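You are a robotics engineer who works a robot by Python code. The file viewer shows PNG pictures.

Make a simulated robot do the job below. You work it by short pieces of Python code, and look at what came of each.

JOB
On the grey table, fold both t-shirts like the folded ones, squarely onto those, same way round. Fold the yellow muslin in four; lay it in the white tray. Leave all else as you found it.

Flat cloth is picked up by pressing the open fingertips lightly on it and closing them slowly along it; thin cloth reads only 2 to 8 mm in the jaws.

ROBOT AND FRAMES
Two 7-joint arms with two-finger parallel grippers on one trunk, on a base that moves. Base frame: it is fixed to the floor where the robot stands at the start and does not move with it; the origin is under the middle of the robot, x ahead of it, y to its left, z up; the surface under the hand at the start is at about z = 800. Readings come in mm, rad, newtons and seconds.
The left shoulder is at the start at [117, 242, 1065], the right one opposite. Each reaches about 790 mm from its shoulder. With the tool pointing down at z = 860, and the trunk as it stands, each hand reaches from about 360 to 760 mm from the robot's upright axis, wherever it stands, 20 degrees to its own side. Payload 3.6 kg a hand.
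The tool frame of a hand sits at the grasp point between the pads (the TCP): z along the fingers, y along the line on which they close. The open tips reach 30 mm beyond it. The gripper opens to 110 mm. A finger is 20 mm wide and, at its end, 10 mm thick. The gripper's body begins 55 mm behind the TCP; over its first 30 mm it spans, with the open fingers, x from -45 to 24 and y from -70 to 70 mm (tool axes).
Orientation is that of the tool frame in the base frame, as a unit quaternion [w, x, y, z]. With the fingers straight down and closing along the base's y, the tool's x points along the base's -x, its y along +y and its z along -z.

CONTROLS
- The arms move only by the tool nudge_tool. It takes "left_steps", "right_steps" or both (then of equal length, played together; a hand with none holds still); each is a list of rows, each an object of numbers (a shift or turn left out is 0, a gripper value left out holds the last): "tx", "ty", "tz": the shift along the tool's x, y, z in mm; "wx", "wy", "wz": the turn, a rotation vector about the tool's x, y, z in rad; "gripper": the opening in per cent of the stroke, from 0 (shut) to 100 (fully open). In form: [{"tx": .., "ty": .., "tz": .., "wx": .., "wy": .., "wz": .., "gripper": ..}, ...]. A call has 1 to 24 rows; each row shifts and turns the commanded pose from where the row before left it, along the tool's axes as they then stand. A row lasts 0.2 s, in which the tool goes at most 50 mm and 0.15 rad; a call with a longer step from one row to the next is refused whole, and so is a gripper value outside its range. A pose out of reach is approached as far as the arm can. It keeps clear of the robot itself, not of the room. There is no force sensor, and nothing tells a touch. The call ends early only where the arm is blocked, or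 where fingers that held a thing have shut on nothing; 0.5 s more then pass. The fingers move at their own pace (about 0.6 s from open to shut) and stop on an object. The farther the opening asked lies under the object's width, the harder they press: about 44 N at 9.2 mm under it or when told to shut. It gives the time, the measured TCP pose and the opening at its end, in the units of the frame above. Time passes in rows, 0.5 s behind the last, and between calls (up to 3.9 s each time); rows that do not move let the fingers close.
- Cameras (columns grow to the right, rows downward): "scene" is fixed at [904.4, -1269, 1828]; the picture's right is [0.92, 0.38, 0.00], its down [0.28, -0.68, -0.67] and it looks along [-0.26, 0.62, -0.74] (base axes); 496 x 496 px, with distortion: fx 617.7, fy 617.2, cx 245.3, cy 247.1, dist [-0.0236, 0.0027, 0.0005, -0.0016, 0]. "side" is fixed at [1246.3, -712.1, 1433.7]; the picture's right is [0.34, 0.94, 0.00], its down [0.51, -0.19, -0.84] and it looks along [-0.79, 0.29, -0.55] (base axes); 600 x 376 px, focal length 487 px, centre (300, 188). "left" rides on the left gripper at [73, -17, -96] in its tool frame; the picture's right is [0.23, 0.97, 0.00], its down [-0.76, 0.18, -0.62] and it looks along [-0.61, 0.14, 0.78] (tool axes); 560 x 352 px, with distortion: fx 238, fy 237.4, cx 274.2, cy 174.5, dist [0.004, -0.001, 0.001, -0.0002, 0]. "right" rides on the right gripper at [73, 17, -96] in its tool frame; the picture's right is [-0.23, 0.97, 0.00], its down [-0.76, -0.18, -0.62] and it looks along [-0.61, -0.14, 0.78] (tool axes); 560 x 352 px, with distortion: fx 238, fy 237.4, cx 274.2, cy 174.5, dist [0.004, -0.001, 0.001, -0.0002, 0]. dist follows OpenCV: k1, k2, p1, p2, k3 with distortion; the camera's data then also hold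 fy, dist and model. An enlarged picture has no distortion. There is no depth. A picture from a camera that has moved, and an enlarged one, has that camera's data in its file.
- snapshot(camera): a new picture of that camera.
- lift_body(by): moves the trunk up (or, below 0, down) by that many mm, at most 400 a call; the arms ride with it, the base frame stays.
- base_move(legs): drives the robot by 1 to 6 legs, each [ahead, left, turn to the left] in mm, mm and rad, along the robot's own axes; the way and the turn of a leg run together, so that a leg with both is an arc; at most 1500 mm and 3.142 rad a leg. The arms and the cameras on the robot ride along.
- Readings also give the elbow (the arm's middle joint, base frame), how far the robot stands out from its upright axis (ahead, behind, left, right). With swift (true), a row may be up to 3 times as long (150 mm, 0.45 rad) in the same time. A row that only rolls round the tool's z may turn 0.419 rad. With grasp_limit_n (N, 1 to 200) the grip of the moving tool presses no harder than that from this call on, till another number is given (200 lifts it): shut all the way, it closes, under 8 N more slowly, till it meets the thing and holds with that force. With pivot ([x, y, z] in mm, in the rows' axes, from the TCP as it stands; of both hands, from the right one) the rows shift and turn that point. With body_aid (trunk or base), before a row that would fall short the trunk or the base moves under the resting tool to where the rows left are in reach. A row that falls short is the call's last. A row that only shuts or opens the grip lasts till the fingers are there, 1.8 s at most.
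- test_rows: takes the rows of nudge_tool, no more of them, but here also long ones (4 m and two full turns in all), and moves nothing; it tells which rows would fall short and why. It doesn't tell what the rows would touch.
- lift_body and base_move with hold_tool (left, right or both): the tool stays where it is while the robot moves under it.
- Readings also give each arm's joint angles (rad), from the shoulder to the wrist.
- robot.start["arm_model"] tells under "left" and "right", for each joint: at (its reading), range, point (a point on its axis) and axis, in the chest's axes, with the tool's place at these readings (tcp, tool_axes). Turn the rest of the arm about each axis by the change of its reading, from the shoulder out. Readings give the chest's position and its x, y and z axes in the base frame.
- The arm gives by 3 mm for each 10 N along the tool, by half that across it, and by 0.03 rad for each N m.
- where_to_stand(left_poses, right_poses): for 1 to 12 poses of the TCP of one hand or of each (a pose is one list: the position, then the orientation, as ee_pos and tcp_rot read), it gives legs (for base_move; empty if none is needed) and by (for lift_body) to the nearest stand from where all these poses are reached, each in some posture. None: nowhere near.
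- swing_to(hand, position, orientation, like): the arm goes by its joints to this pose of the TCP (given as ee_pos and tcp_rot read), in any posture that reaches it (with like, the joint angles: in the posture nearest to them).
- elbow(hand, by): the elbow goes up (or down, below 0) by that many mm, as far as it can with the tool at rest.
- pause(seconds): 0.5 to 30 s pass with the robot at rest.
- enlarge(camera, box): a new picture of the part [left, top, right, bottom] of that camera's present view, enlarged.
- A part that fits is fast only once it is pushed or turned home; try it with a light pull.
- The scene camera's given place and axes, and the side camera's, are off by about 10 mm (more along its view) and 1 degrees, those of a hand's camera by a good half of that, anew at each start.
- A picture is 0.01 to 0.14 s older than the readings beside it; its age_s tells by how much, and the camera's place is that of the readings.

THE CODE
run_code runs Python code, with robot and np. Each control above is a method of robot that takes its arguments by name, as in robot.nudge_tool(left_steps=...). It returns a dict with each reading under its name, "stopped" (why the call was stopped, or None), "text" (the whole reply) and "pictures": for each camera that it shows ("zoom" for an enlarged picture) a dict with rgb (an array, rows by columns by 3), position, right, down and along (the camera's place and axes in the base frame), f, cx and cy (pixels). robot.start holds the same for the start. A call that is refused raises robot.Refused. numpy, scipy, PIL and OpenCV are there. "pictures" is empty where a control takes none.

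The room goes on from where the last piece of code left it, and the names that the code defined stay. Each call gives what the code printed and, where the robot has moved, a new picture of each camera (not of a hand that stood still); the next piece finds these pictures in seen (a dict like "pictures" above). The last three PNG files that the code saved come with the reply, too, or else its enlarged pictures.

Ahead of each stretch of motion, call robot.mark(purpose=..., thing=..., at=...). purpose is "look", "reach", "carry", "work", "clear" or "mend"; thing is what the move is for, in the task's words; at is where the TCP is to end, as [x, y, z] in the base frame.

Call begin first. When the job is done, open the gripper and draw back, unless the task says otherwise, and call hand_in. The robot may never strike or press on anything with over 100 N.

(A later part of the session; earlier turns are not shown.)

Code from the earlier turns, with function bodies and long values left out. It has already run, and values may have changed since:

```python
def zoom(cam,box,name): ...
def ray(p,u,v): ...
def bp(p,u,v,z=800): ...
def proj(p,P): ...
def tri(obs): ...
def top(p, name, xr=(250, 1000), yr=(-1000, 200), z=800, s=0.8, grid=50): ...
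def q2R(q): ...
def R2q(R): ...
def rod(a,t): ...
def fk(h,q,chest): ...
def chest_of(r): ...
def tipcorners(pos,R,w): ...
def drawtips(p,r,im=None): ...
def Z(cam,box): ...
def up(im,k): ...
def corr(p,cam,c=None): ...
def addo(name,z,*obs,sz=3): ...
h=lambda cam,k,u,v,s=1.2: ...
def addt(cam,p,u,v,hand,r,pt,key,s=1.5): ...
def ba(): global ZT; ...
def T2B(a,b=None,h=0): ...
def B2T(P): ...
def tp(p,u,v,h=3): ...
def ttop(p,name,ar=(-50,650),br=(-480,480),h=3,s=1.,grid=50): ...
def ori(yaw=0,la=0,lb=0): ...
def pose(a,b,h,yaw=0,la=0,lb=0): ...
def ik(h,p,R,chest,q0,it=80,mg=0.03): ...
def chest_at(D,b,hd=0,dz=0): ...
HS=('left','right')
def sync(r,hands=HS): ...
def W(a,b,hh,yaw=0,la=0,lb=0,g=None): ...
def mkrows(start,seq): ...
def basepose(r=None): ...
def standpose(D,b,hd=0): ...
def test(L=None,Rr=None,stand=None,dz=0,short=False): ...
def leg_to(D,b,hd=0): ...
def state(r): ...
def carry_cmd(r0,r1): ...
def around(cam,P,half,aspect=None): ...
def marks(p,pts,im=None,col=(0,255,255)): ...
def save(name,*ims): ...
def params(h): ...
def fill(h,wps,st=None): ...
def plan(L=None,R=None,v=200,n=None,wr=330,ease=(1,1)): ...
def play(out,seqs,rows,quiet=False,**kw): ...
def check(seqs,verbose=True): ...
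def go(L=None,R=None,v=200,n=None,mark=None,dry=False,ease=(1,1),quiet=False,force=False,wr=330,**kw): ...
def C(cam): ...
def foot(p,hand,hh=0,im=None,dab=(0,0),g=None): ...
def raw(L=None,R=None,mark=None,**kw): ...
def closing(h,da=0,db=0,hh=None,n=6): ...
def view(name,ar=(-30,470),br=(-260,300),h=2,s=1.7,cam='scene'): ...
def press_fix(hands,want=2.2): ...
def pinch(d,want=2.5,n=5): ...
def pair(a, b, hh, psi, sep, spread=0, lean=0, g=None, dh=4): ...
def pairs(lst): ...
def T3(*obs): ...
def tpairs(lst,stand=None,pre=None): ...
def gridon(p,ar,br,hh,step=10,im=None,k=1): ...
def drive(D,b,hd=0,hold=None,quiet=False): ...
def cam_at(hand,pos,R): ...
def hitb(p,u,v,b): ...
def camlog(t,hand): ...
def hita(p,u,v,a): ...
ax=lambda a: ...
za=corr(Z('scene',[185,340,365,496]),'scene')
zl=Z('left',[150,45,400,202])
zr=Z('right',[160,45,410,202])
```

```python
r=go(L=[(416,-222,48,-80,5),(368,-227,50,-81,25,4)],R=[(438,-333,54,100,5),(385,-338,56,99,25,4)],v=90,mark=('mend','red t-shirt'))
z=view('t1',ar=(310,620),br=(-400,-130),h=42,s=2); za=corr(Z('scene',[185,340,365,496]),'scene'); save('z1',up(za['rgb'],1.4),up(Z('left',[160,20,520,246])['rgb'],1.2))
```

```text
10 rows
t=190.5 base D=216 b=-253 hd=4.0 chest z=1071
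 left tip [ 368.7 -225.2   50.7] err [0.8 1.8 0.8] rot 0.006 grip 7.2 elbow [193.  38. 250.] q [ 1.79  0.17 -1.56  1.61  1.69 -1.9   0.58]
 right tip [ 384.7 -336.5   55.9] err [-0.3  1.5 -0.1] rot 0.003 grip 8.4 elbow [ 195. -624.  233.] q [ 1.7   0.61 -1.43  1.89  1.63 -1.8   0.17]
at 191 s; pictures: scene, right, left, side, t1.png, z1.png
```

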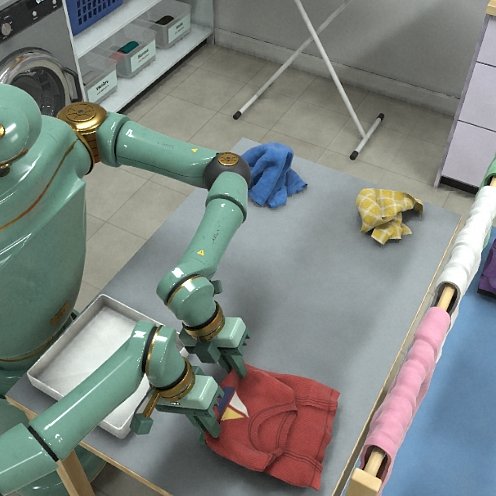

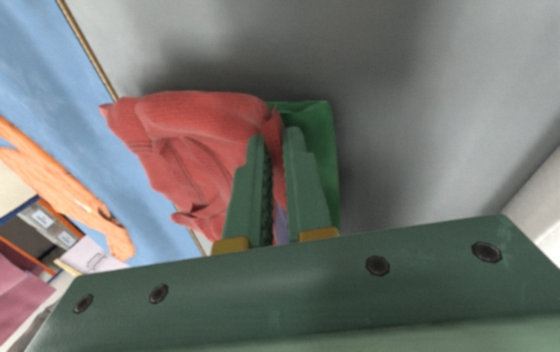

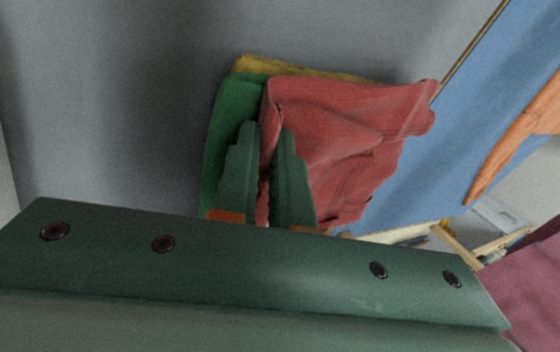

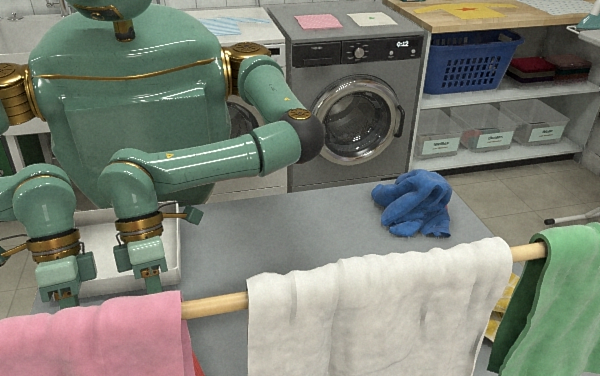

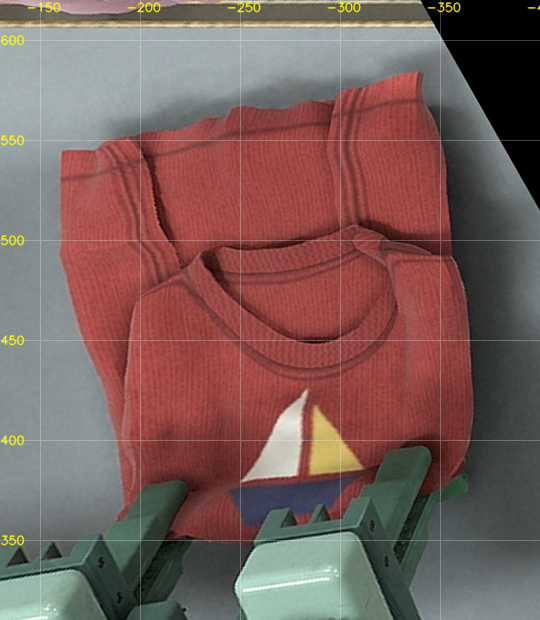

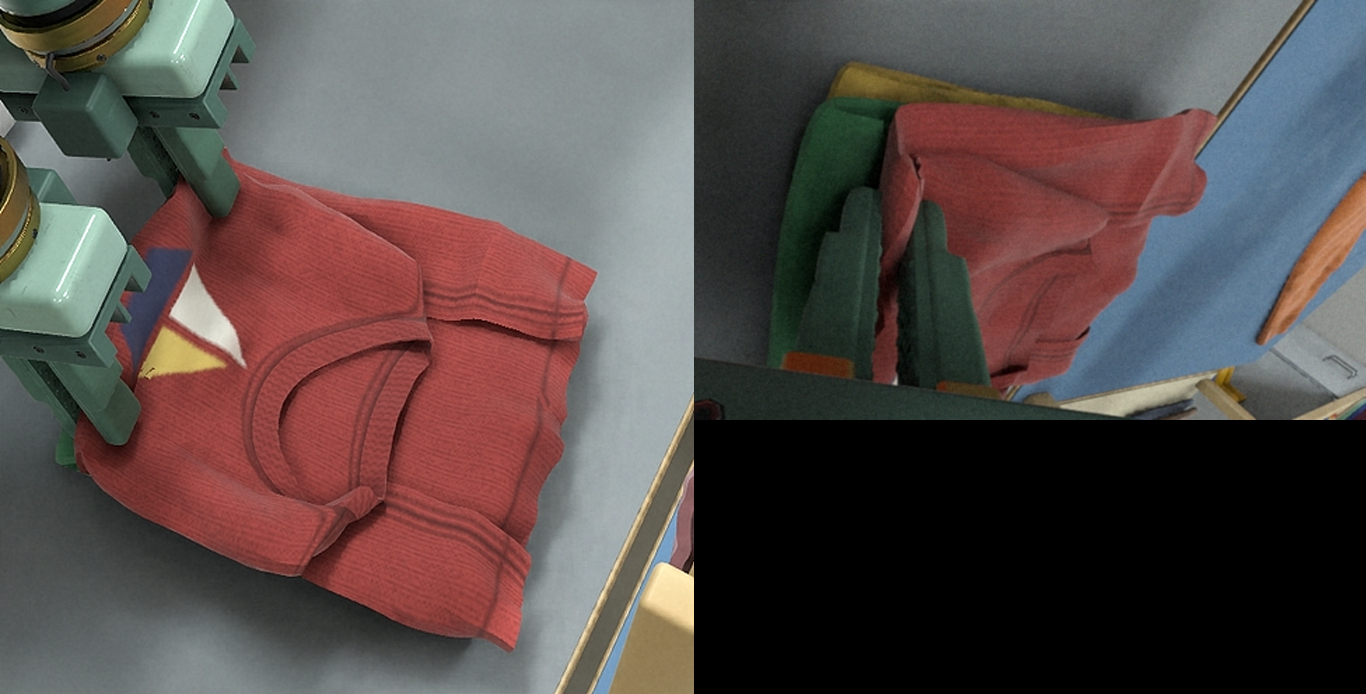

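```python
r=go(L=[(344,-229,46,-82,28,4)],R=[(350,-340,52,97,28,4)],v=70,mark=('mend','red t-shirt'),quiet=True)
z=view('t2',ar=(290,620),br=(-400,-130),h=40,s=1.6)
```

```text
at 196 s; pictures: scene, right, left, side, t2.png
```

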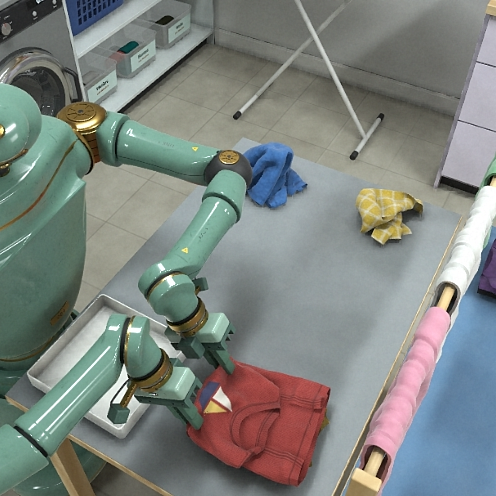

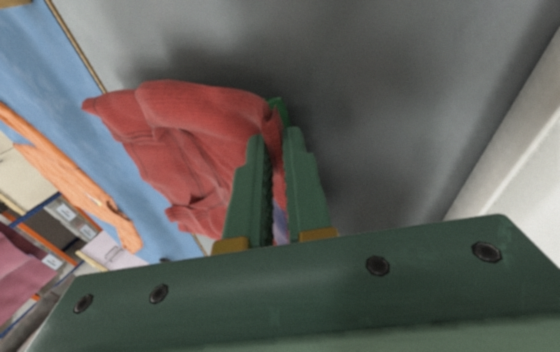

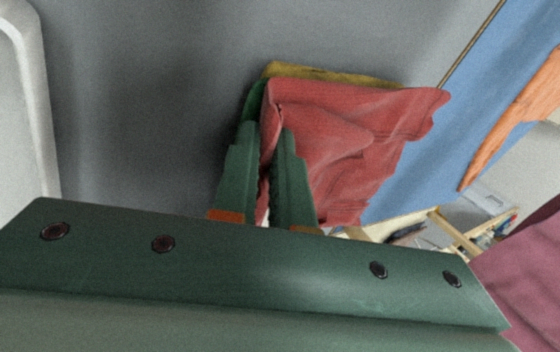

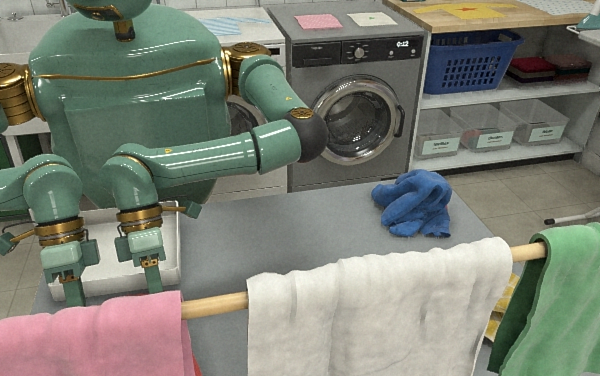

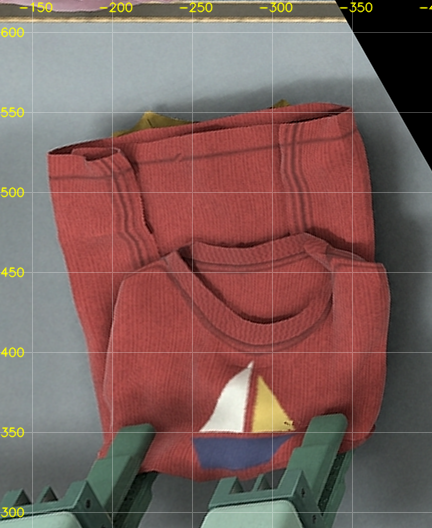

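```python
za=corr(Z('scene',[262,380,352,496]),'scene'); zl=corr(Z('left',[220,45,460,196]),'left'); zr=corr(Z('right',[70,60,320,217]),'right')
save('z1',up(za['rgb'],1.5)); save('z2',up(zl['rgb'],1.4),up(zr['rgb'],1.4))
print('green NR now',tp(C('right'),279,98,27),'green NL',tp(C('left'),252,88,27),'mustard NL',tp(C('left'),272,61,12))
p=camlog(181.0,'left'); print('before: green NL',tp(p,200,60,27),'mustard',tp(p,222,47,12)); p=camlog(181.0,'right'); print('green NR',tp(p,350,77,27))
```

```text
green NR now [ 361.  -353.1   27. ] green NL [ 338.2 -206.6   27. ] mustard NL [ 354.7 -192.6   12. ]
before: green NL [ 350.4 -204.    27. ] mustard [ 360.9 -193.7   12. ]
green NR [ 369.1 -350.    27. ]
at 200 s; pictures: z1.png, z2.png
```

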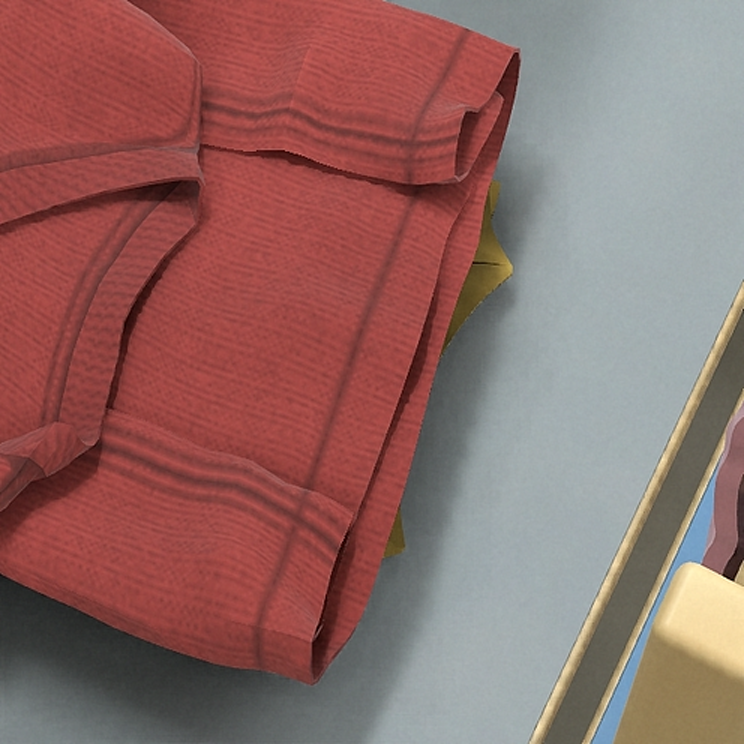

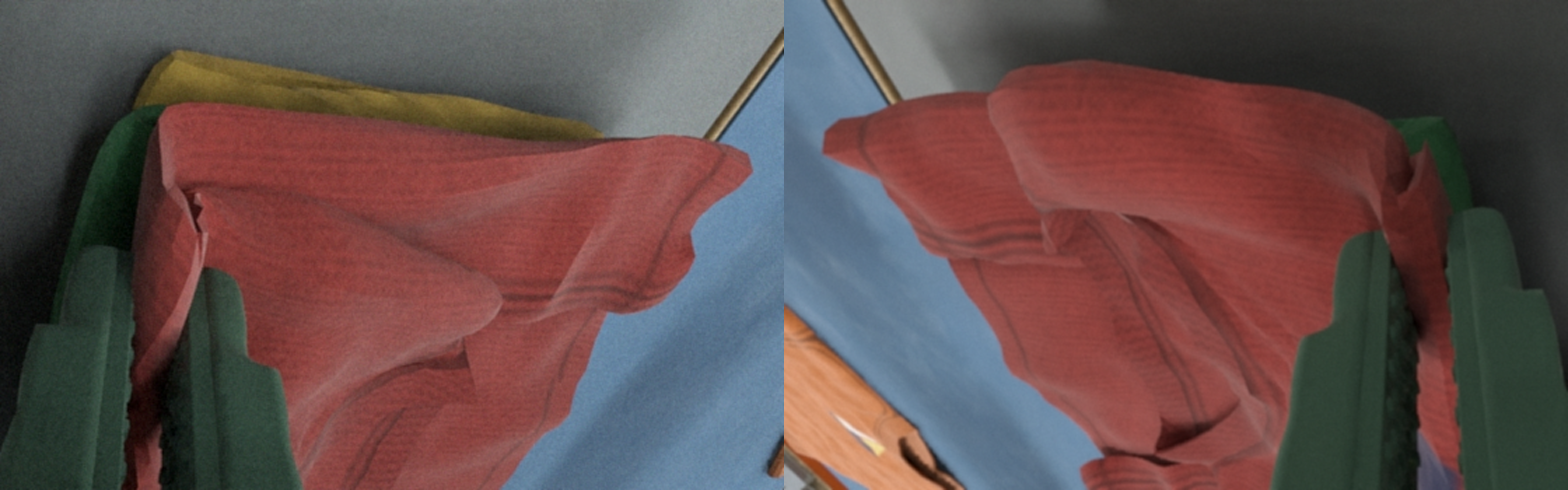

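```python
L=[(343,-229,45,None,None,None,24),(340,-229,48,None,None,None,32),(332,-229,62,None,26),(335,-229,85,None,22)]
R=[(349,-340,51,None,None,None,24),(346,-340,54,None,None,None,32),(338,-340,68,None,26),(341,-340,91,None,22)]
r=raw(L=L,R=R,mark=('clear','red t-shirt'),quiet=True)
r=go(L=[(390,-229,105,-86,13,0,36),(448,-230,92,-90,6,0,38)],R=[(393,-343,110,94,13,0,36),(449,-346,97,90,6,0,38)],v=190,ease=(0,1),mark=('mend','red t-shirt'))
za=corr(Z('scene',[175,340,345,496]),'scene'); zl=corr(Z('left',[130,50,380,207]),'left'); zr=corr(Z('right',[170,40,420,197]),'right')
save('z1',up(za['rgb'],1.5)); save('z2',gridon(zl,(400,550),(-350,-150),52,k=1.5),gridon(zr,(400,550),(-400,-200),58,k=1.5))
```

```text
5 rows
t=203.3 base D=216 b=-253 hd=4.0 chest z=1071
 left tip [ 448.7 -227.8   92.3] err [0.8 2.2 0.3] rot 0.006 grip 38.4 elbow [191. -60. 276.] q [ 1.86 -0.15 -1.35  0.65  2.   -2.   -0.2 ]
 right tip [ 448.7 -344.9   96.7] err [-0.3  1.2 -0.3] rot 0.004 grip 38.4 elbow [ 223. -547.  276.] q [ 1.86  0.35 -1.43  1.18  2.12 -2.03 -0.02]
at 203 s; pictures: scene, right, left, side, z1.png, z2.png
```

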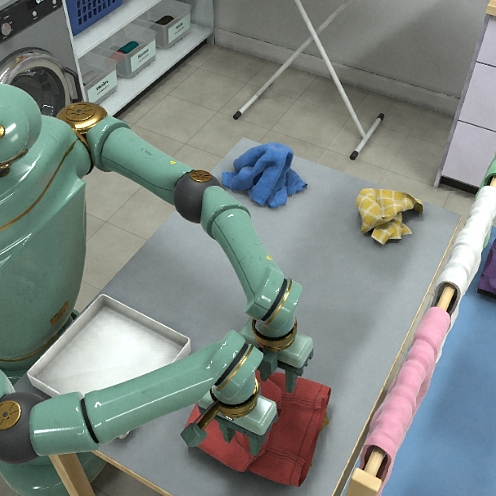

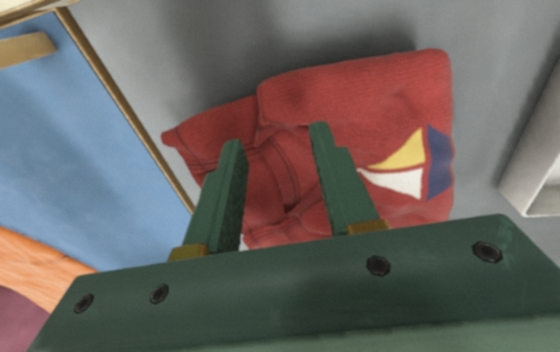

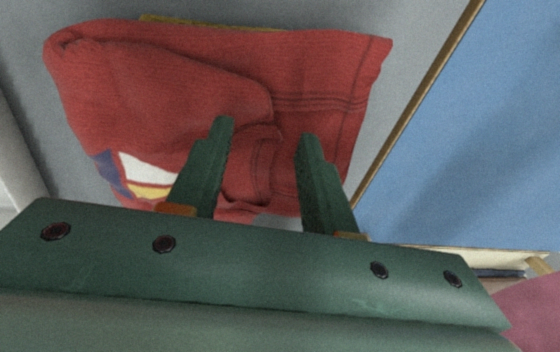

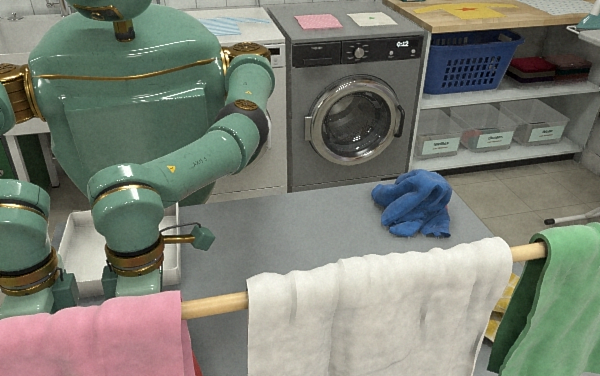

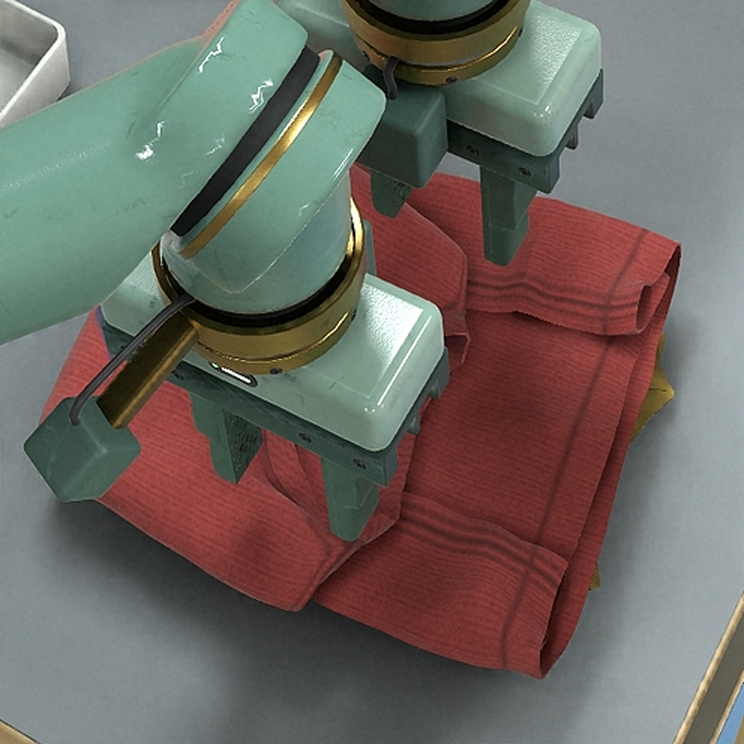

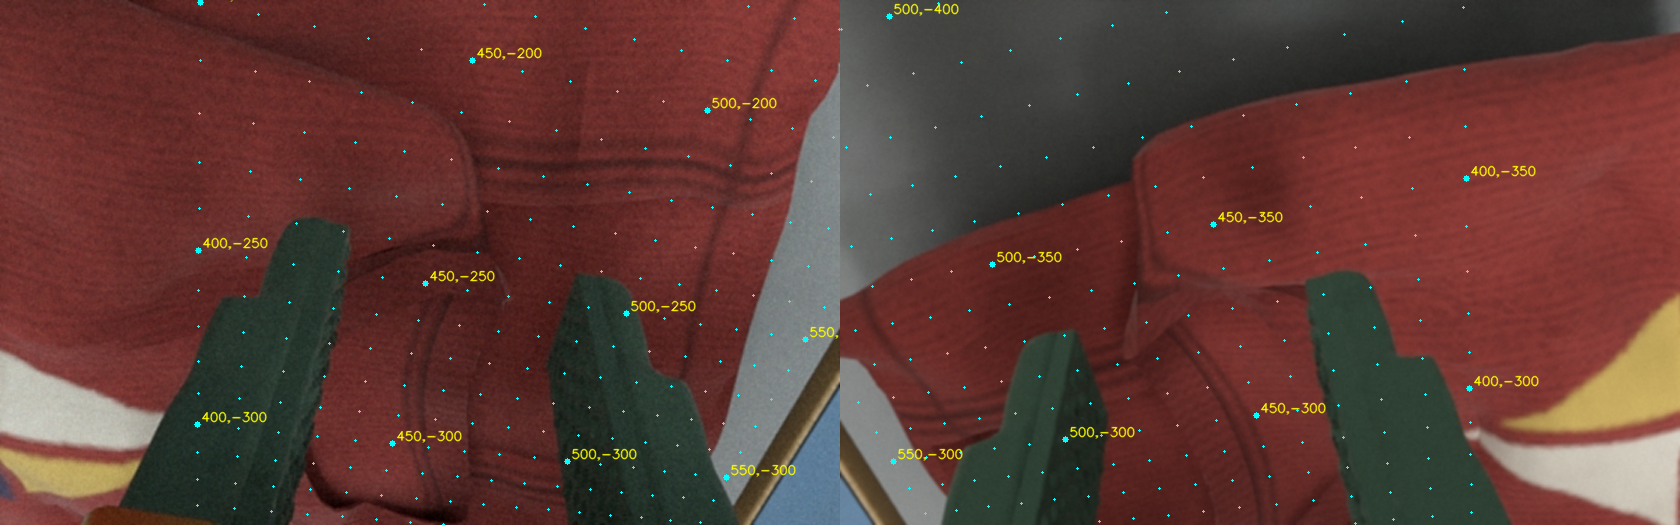

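```python
k=1.5
for n,(p1,cam,p2) in dict(shL=((463,255),zl,(465,135)),tipL=((466,362),zl,(508,300)),flapL=((527,290),zl,(580,160)),hemL=((606,320),zl,(728,180)),shR=((298,608),zr,(295,158)),tipR=((398,521),zr,(288,358)),hemR=((556,567),zr,(95,415))).items():
    print(n,T3((za,p1[0]/k,p1[1]/k),(cam,p2[0]/k,p2[1]/k)))
```

```text
shL (array([ 452., -215.,   51.]), [[-0.8, -0.1], [1.6, -0.3]])
tipL (array([ 473., -254.,   46.]), [[-2.5, -0.2], [3.9, -0.8]])
flapL (array([ 480., -215.,   48.]), [[-3.7, 0.2], [6.7, -1.9]])
hemL (array([ 514., -213.,   50.]), [[-3.6, 0.9], [6.8, -2.4]])
shR (array([ 465., -367.,   43.]), [[4.8, -7.5], [-1.5, -15.9]])
tipR (array([ 481., -321.,   49.]), [[1.2, -8.5], [-5.9, -11.3]])
hemR (array([ 541., -307.,   44.]), [[1.0, -5.3], [-3.2, -6.4]])
at 203 s; pictures: none, as the robot has not moved
```

```python
r=go(L=[(445,-235,62,-90,10,0),(445,-235,42)],R=[(454,-348,66,90,10,0),(454,-348,47)],v=90,mark=('mend','red t-shirt'),quiet=True); print(press_fix(HS))
r=raw(L=closing('left',10,0,42,6),R=closing('right',10,0,47,6))
zl=Z('left',[150,45,400,202]); zr=Z('right',[160,45,410,202]); save('z2',zl['rgb'],zr['rgb']); save('z1',up(Z('scene',[195,360,345,496])['rgb'],1.5))
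```

```text
{'left': (np.float64(0.4557674096337223), np.float64(40.25576740963372)), 'right': (np.float64(-0.5442325903662777), np.float64(44.25576740963372))}
7 rows
t=206.6 base D=216 b=-253 hd=4.0 chest z=1071
 left tip [ 455.4 -233.    42.4] err [0.5 2.  0.5] rot 0.003 grip 1.6 elbow [193. -50. 246.] q [ 1.76 -0.12 -1.38  0.75  1.82 -1.84 -0.21]
 right tip [ 463.4 -346.7   47. ] err [-0.6  1.4 -0. ] rot 0.004 grip 1.6 elbow [ 221. -551.  244.] q [ 1.75  0.36 -1.42  1.2   1.91 -1.87 -0.09]
at 207 s; pictures: scene, right, left, side, z2.png, z1.png
```

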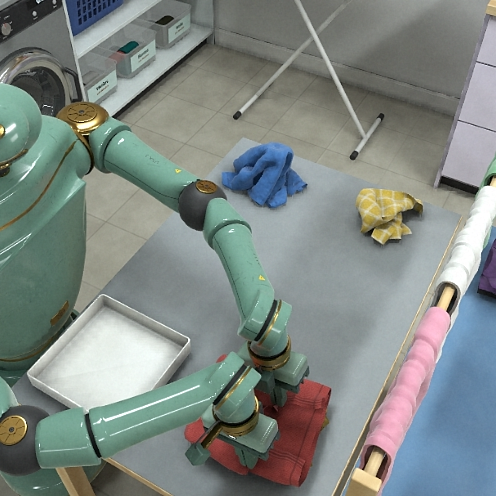

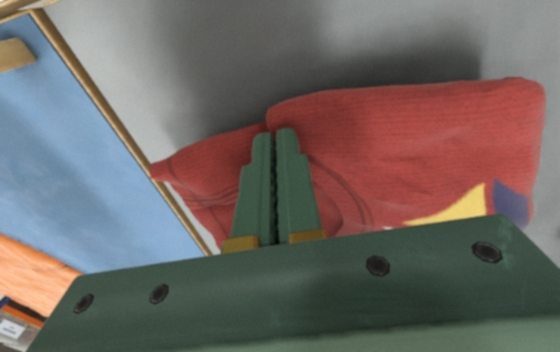

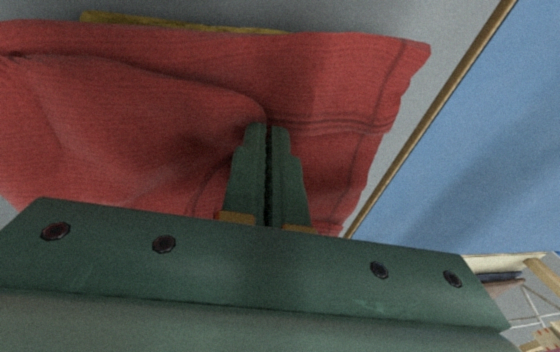

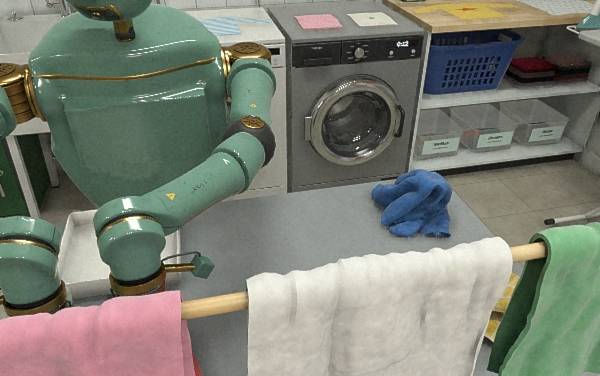

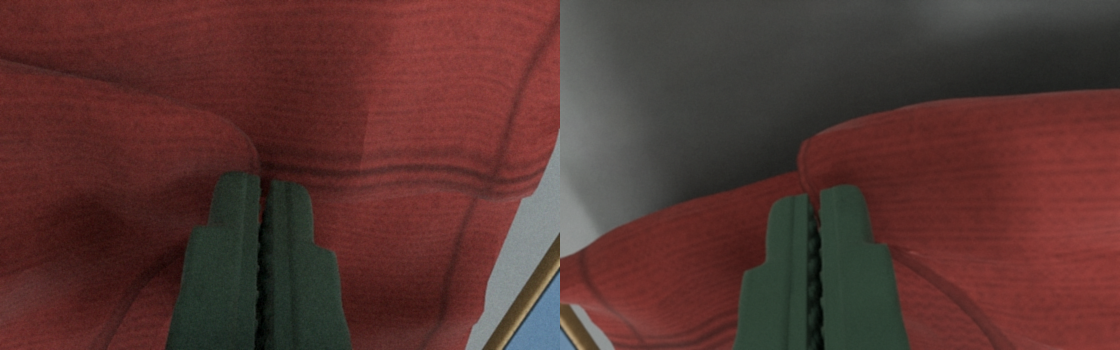

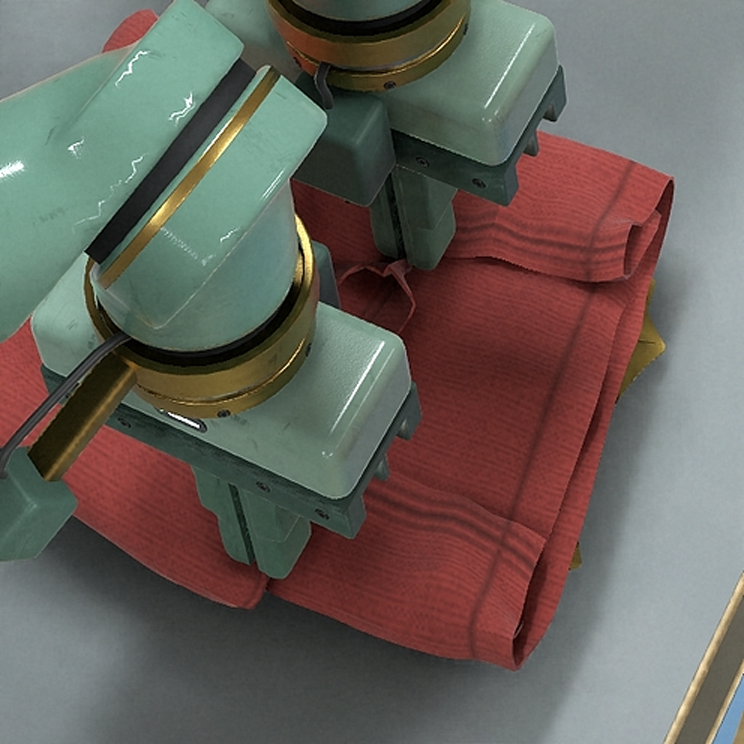

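```python
r=go(L=[(457,-233,56),(472,-224,80)],R=[(466,-346,61),(482,-337,85)],v=70,mark=('mend','red t-shirt'))
zl=Z('left',[100,20,450,240]); zr=Z('right',[110,20,460,240]); save('z2',zl['rgb'],zr['rgb'])
```

```text
5 rows
t=208.1 base D=216 b=-253 hd=4.0 chest z=1071
 left tip [ 472.3 -221.9   80.4] err [0.3 2.1 0.4] rot 0.002 grip 1.6 elbow [191. -67. 270.] q [ 1.83 -0.17 -1.33  0.58  1.86 -1.89 -0.3 ]
 right tip [ 481.5 -335.6   85. ] err [-0.6  1.5 -0. ] rot 0.005 grip 1.6 elbow [ 227. -525.  265.] q [ 1.83  0.28 -1.39  1.04  1.97 -1.94 -0.13]
at 208 s; pictures: scene, right, left, side, z2.png
```

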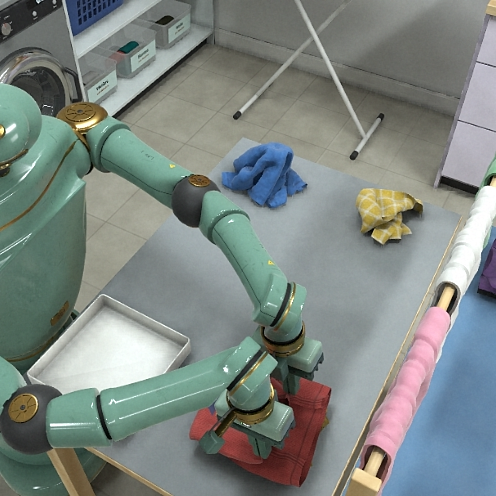

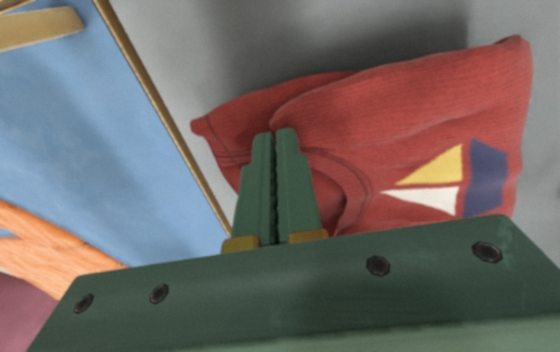

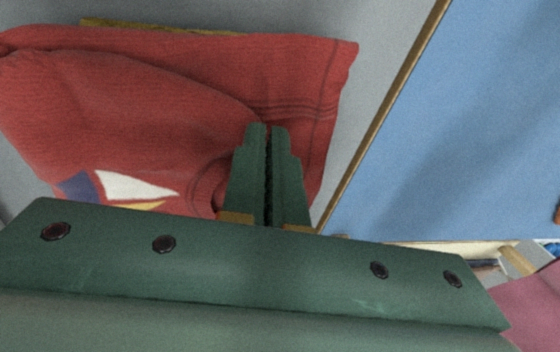

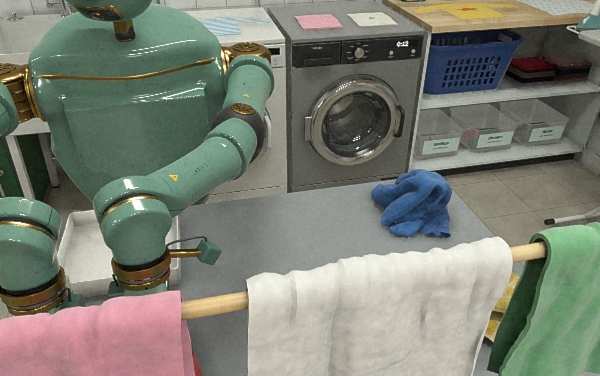

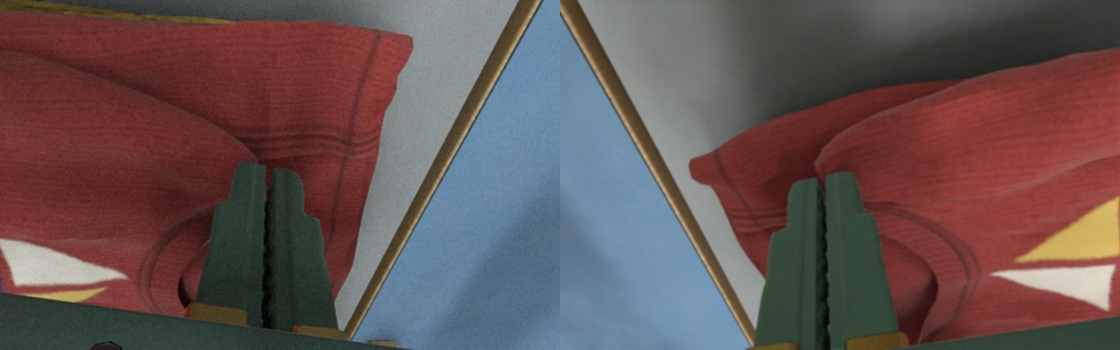

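```python
for ln in (18,21,24,27):
    L=[(503,-209,82,-86,ln*.8,1),(533,-201,56,-83,ln,2)]; R=[(516,-322,87,94,ln*.7,1),(548,-313,61,97,ln-3,2)]
    if go(L=L,R=R,v=80,dry=True): break
r=go(L=L,R=R,v=80,mark=('mend','red t-shirt'))
z=view('t1',ar=(310,620),br=(-400,-130),h=45,s=1.8); zl=Z('left',[0,20,350,240]); zr=Z('right',[210,20,560,240]); save('z2',zl['rgb'],zr['rgb'])
```

```text
test: 7 rows; left hand would fall short: row 5, 6 (row 5: the arm is stretched; short by 15.0 mm and 0.035 rad; the last pose is in reach with the trunk moved by -50.0 mm; with body_aid the robot looks for a place from which the rows are in reach)
test: 8 rows; every row is in reach
8 rows
t=210.5 base D=216 b=-253 hd=4.0 chest z=1072
 left tip [ 532.6 -198.6   56.3] err [-0.6  2.5  0.2] rot 0.009 grip 1.6 elbow [ 181. -102.  263.] q [ 1.8  -0.29 -1.32  0.25  1.55 -1.52 -0.52]
 right tip [ 547.4 -311.2   60.4] err [-0.5  1.9 -0.6] rot 0.005 grip 1.6 elbow [ 226. -459.  254.] q [ 1.78  0.07 -1.35  0.63  1.69 -1.65 -0.58]
at 211 s; pictures: scene, right, left, side, t1.png, z2.png
```

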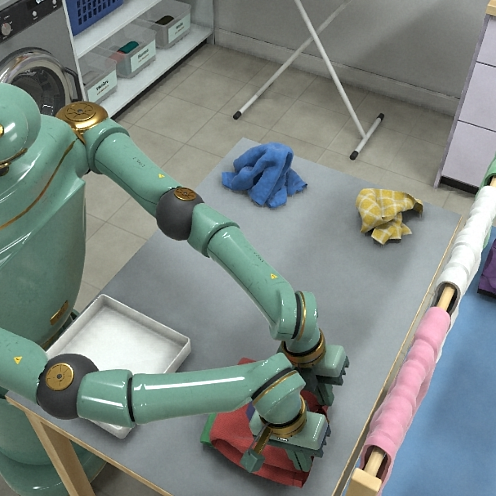

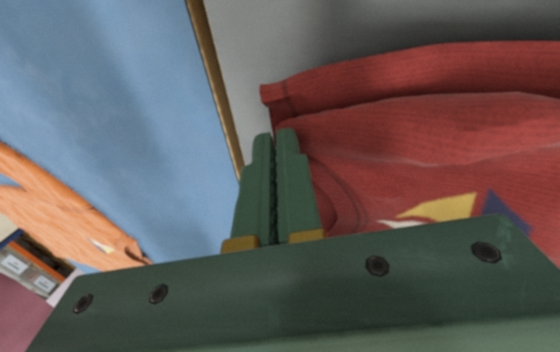

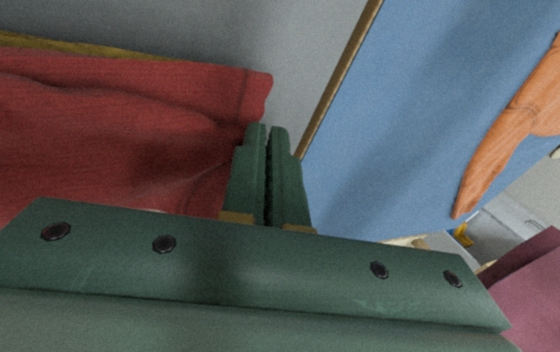

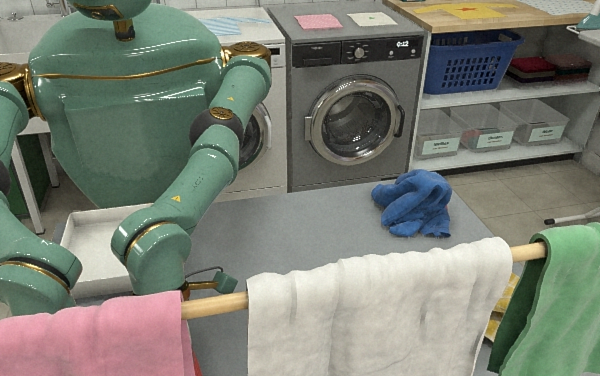

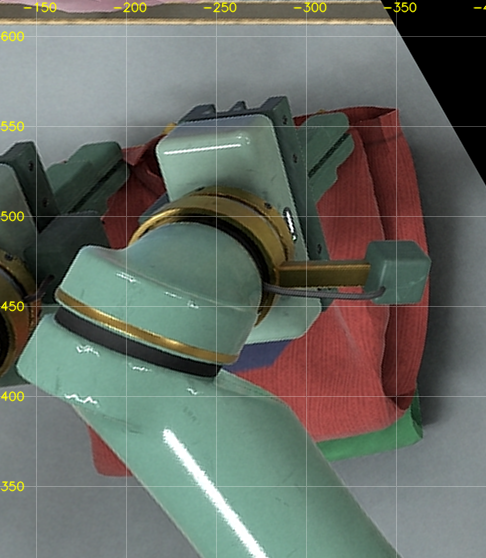

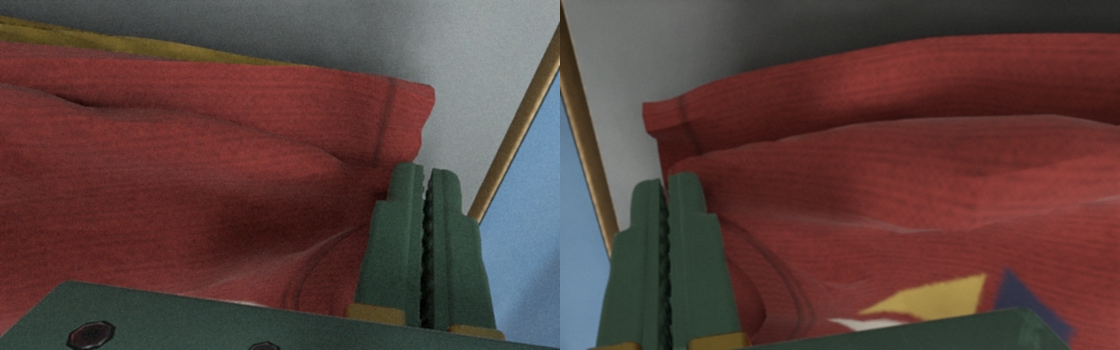

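```python
L=[(529,-206,56),(529,-206,57,None,None,None,12),(529,-206,62,None,None,None,16),(524,-206,80)]
R=[(543,-318,61),(543,-318,62,None,None,None,12),(543,-318,67,None,None,None,16),(538,-318,85)]
r=raw(L=L,R=R,mark=('clear','red t-shirt'),quiet=True)
r=go(L=[(470,-190,130,-70,14,0,30),(370,-130,165,-50,5,0,50),(300,-90,180,-35,0,0,60)],R=[(490,-335,135,92,13,0,24),(380,-385,175,85,5,0,30),(270,-420,185,80,0,0,34)],v=240,ease=(0,1))
z=view('t1',ar=(310,620),br=(-400,-130),h=45,s=2); za=corr(Z('scene',[185,340,350,496]),'scene'); zl=corr(Z('left',[330,90,560,235]),'left'); save('z1',up(za['rgb'],1.6),up(zl['rgb'],1.3))
```

```text
8 rows
t=213.7 base D=216 b=-253 hd=4.0 chest z=1070
 left tip [300.  -87.  179.4] err [-0.2  3.1 -0.6] rot 0.008 grip 59.6 elbow [140. 152. 353.] q [ 2.16  0.56 -1.57  1.69  2.57 -2.1   1.19]
 right tip [ 269.3 -418.1  184.5] err [-0.8  2.  -0.5] rot 0.005 grip 32.8 elbow [ 150. -677.  351.] q [ 2.21  0.8  -1.56  1.95  2.65 -2.14  0.59]
at 214 s; pictures: scene, right, left, side, t1.png, z1.png
```

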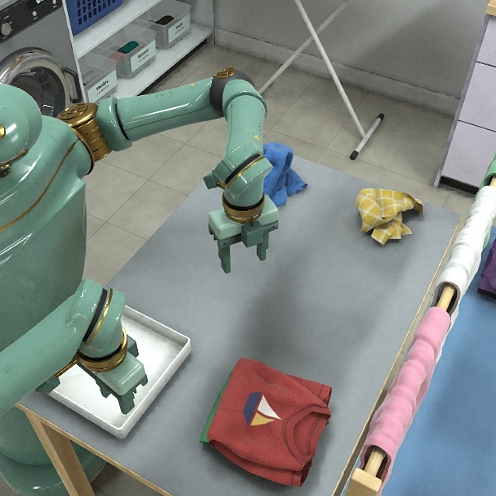

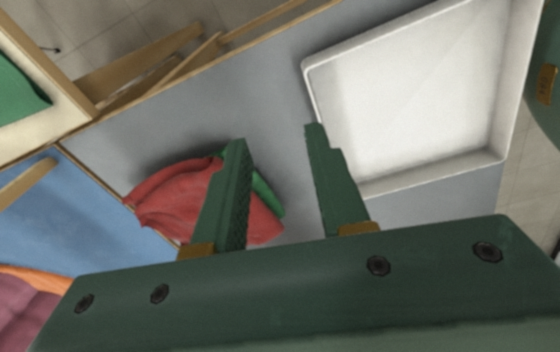

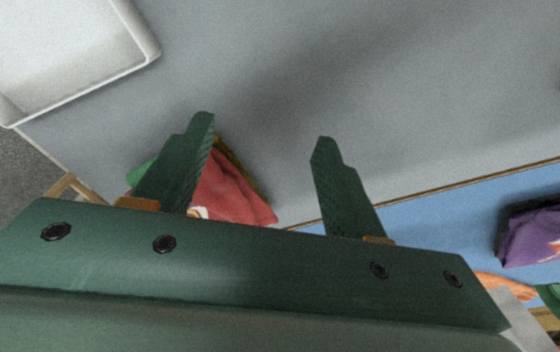

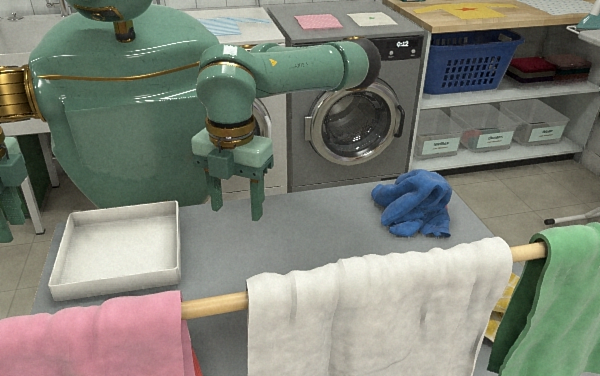

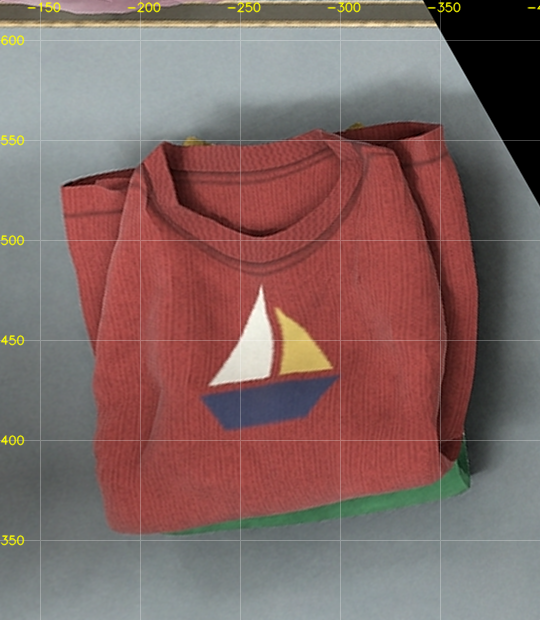

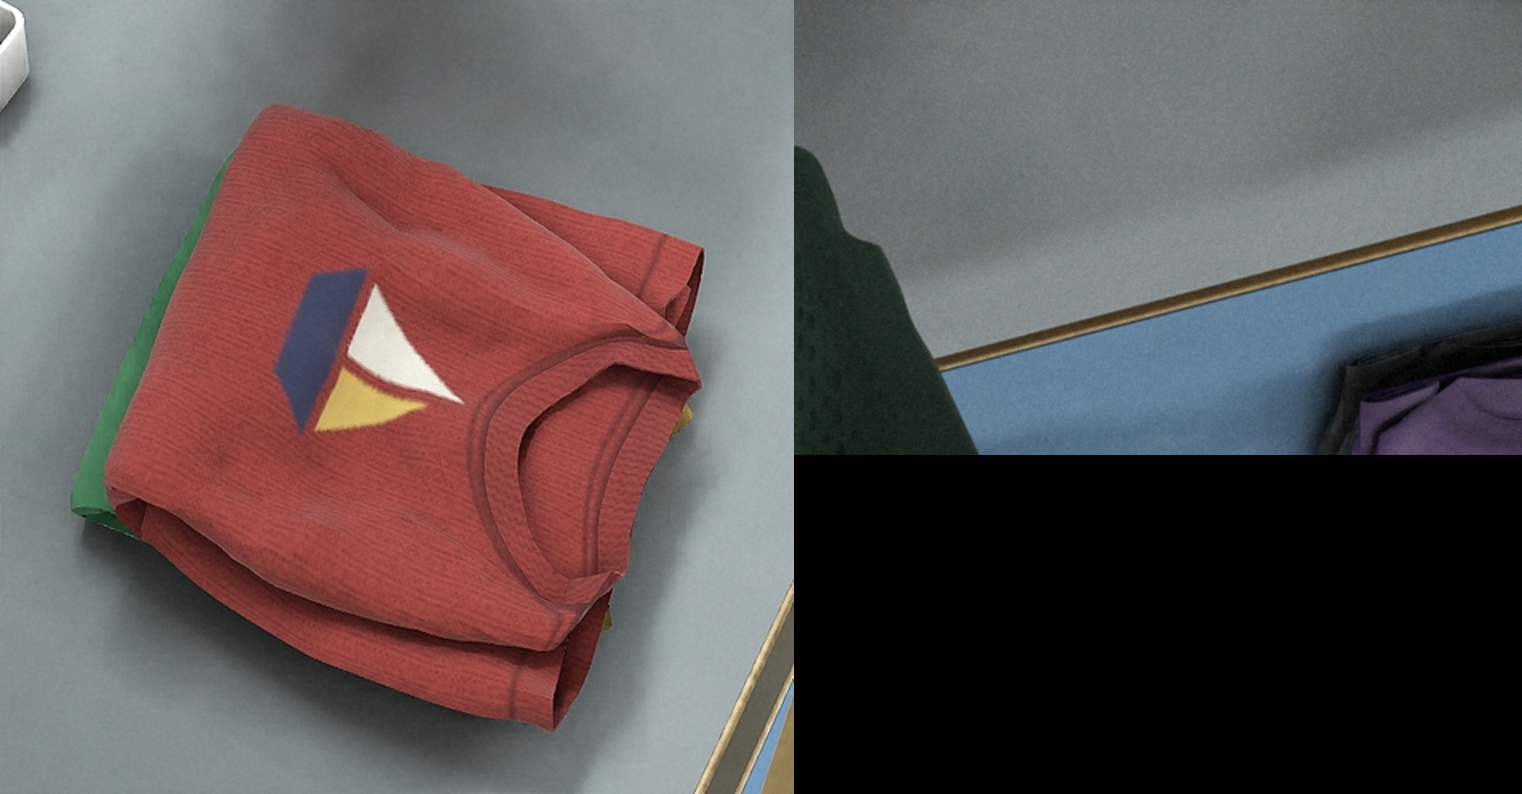

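```python
L=[(400,-120,140,-65,6,0,45),(480,-142,95,-83,12,0,40),(490,-144,70,-83,13,0,40)]; R=[(390,-400,150,90,4,0,55),(485,-382,100,97,8,0,70),(495,-380,75,97,8,0,70)]
if go(L=L,R=R,v=220,dry=True):
    r=go(L=L,R=R,v=220,mark=('mend','red t-shirt'))
    zl=corr(Z('left',[100,90,400,240]),'left'); zr=corr(Z('right',[150,80,450,240]),'right')
    save('z2',gridon(zl,(400,560),(-300,-130),38,k=1.5),gridon(zr,(400,570),(-400,-250),44,k=1.5))
```

```text
test: 10 rows; every row is in reach
10 rows
t=216.7 base D=216 b=-253 hd=4.0 chest z=1070
 left tip [ 490.6 -141.9   70. ] err [0.7 2.2 0.1] rot 0.007 grip 40.8 elbow [196.   8. 246.] q [ 1.76  0.07 -1.25  0.82  1.76 -1.88 -0.2 ]
 right tip [ 495.1 -378.9   74.6] err [ 0.2  1.2 -0.4] rot 0.006 grip 69.6 elbow [ 225. -536.  255.] q [ 1.79  0.31 -1.33  0.95  1.96 -1.98 -0.37]
at 217 s; pictures: scene, right, left, side, z2.png
```

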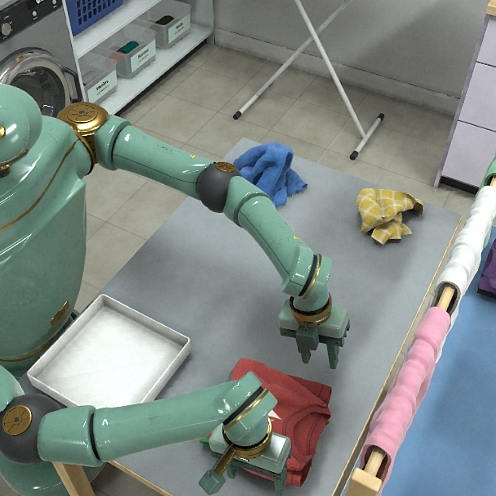

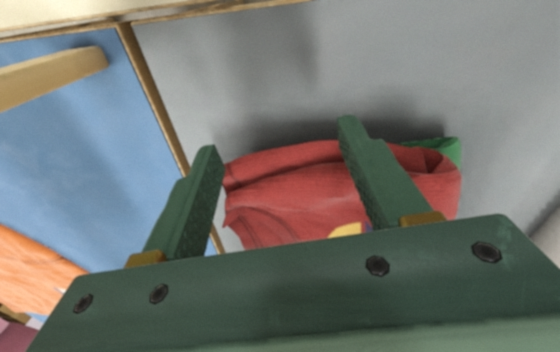

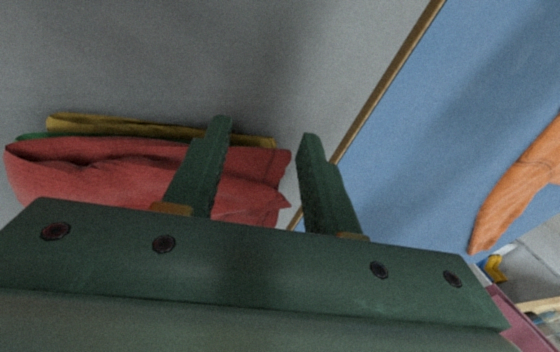

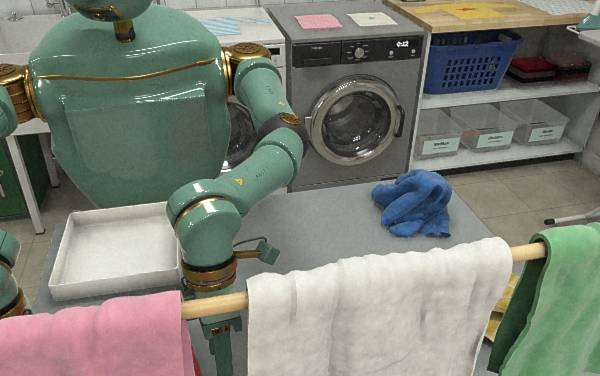

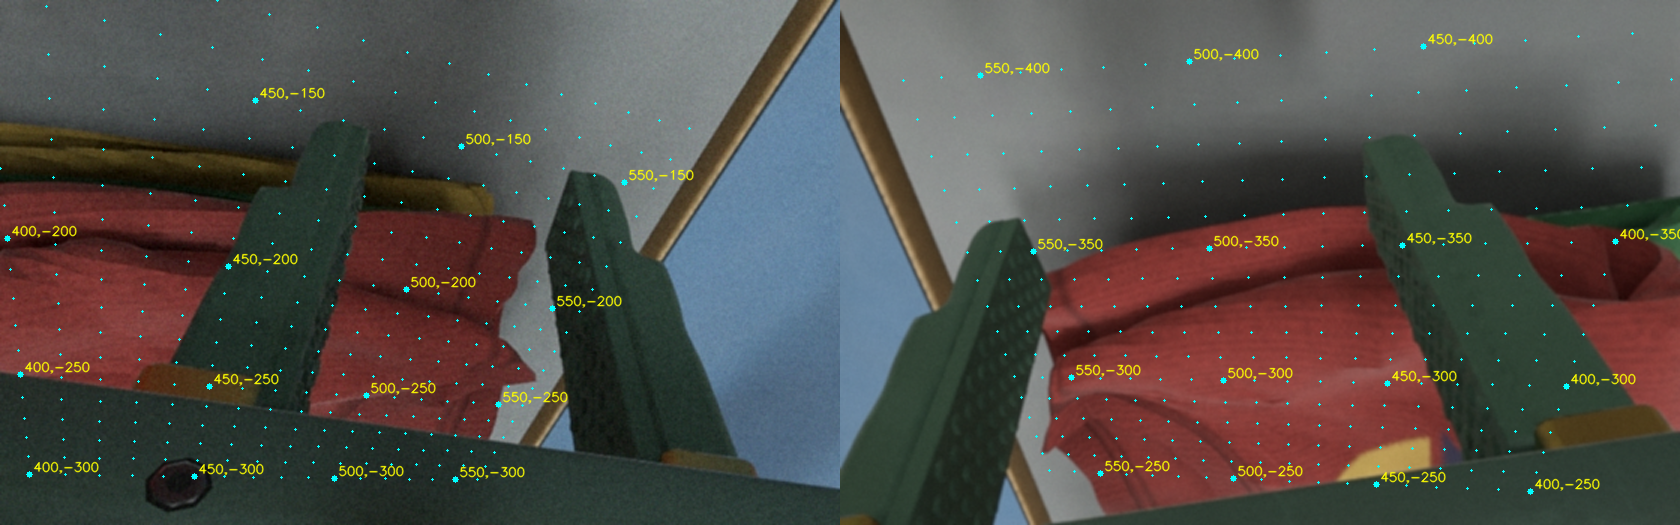

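```python
L=[(491,-153,45),(492,-157,32),(490,-175,41),(491,-170,62),(480,-155,105)]; R=[(494,-377,50),(494,-373,37),(497,-348,47),(496,-353,68),(480,-375,112)]
if go(L=L,R=R,v=70,dry=True):
    r=go(L=L[:3],R=R[:3],v=60,mark=('mend','red t-shirt'),quiet=True)
    r=go(L=L[3:]+[(400,-90,160,-60,5,0,50),(310,-40,185,-35,0,0,60)],R=R[3:]+[(380,-395,165,88,4,0,50),(270,-400,185,80,0,0,40)],v=230,mark=('clear','red t-shirt'))
    z=view('t1',ar=(310,620),br=(-400,-130),h=45,s=2); za=corr(Z('scene',[185,340,350,496]),'scene'); save('z1',up(za['rgb'],1.4))
```

```text
test: 12 rows; every row is in reach
12 rows
t=221.9 base D=216 b=-253 hd=4.0 chest z=1070
 left tip [310.4 -38.  184.5] err [ 0.3  2.  -0.5] rot 0.003 grip 60.8 elbow [126. 177. 342.] q [ 2.14  0.65 -1.53  1.66  2.6  -2.2   1.13]
 right tip [ 269.5 -398.4  185.1] err [-0.6  1.7  0.1] rot 0.005 grip 40.0 elbow [ 161. -662.  353.] q [ 2.2   0.74 -1.55  1.93  2.65 -2.13  0.62]
at 222 s; pictures: scene, right, left, side, t1.png, z1.png
```

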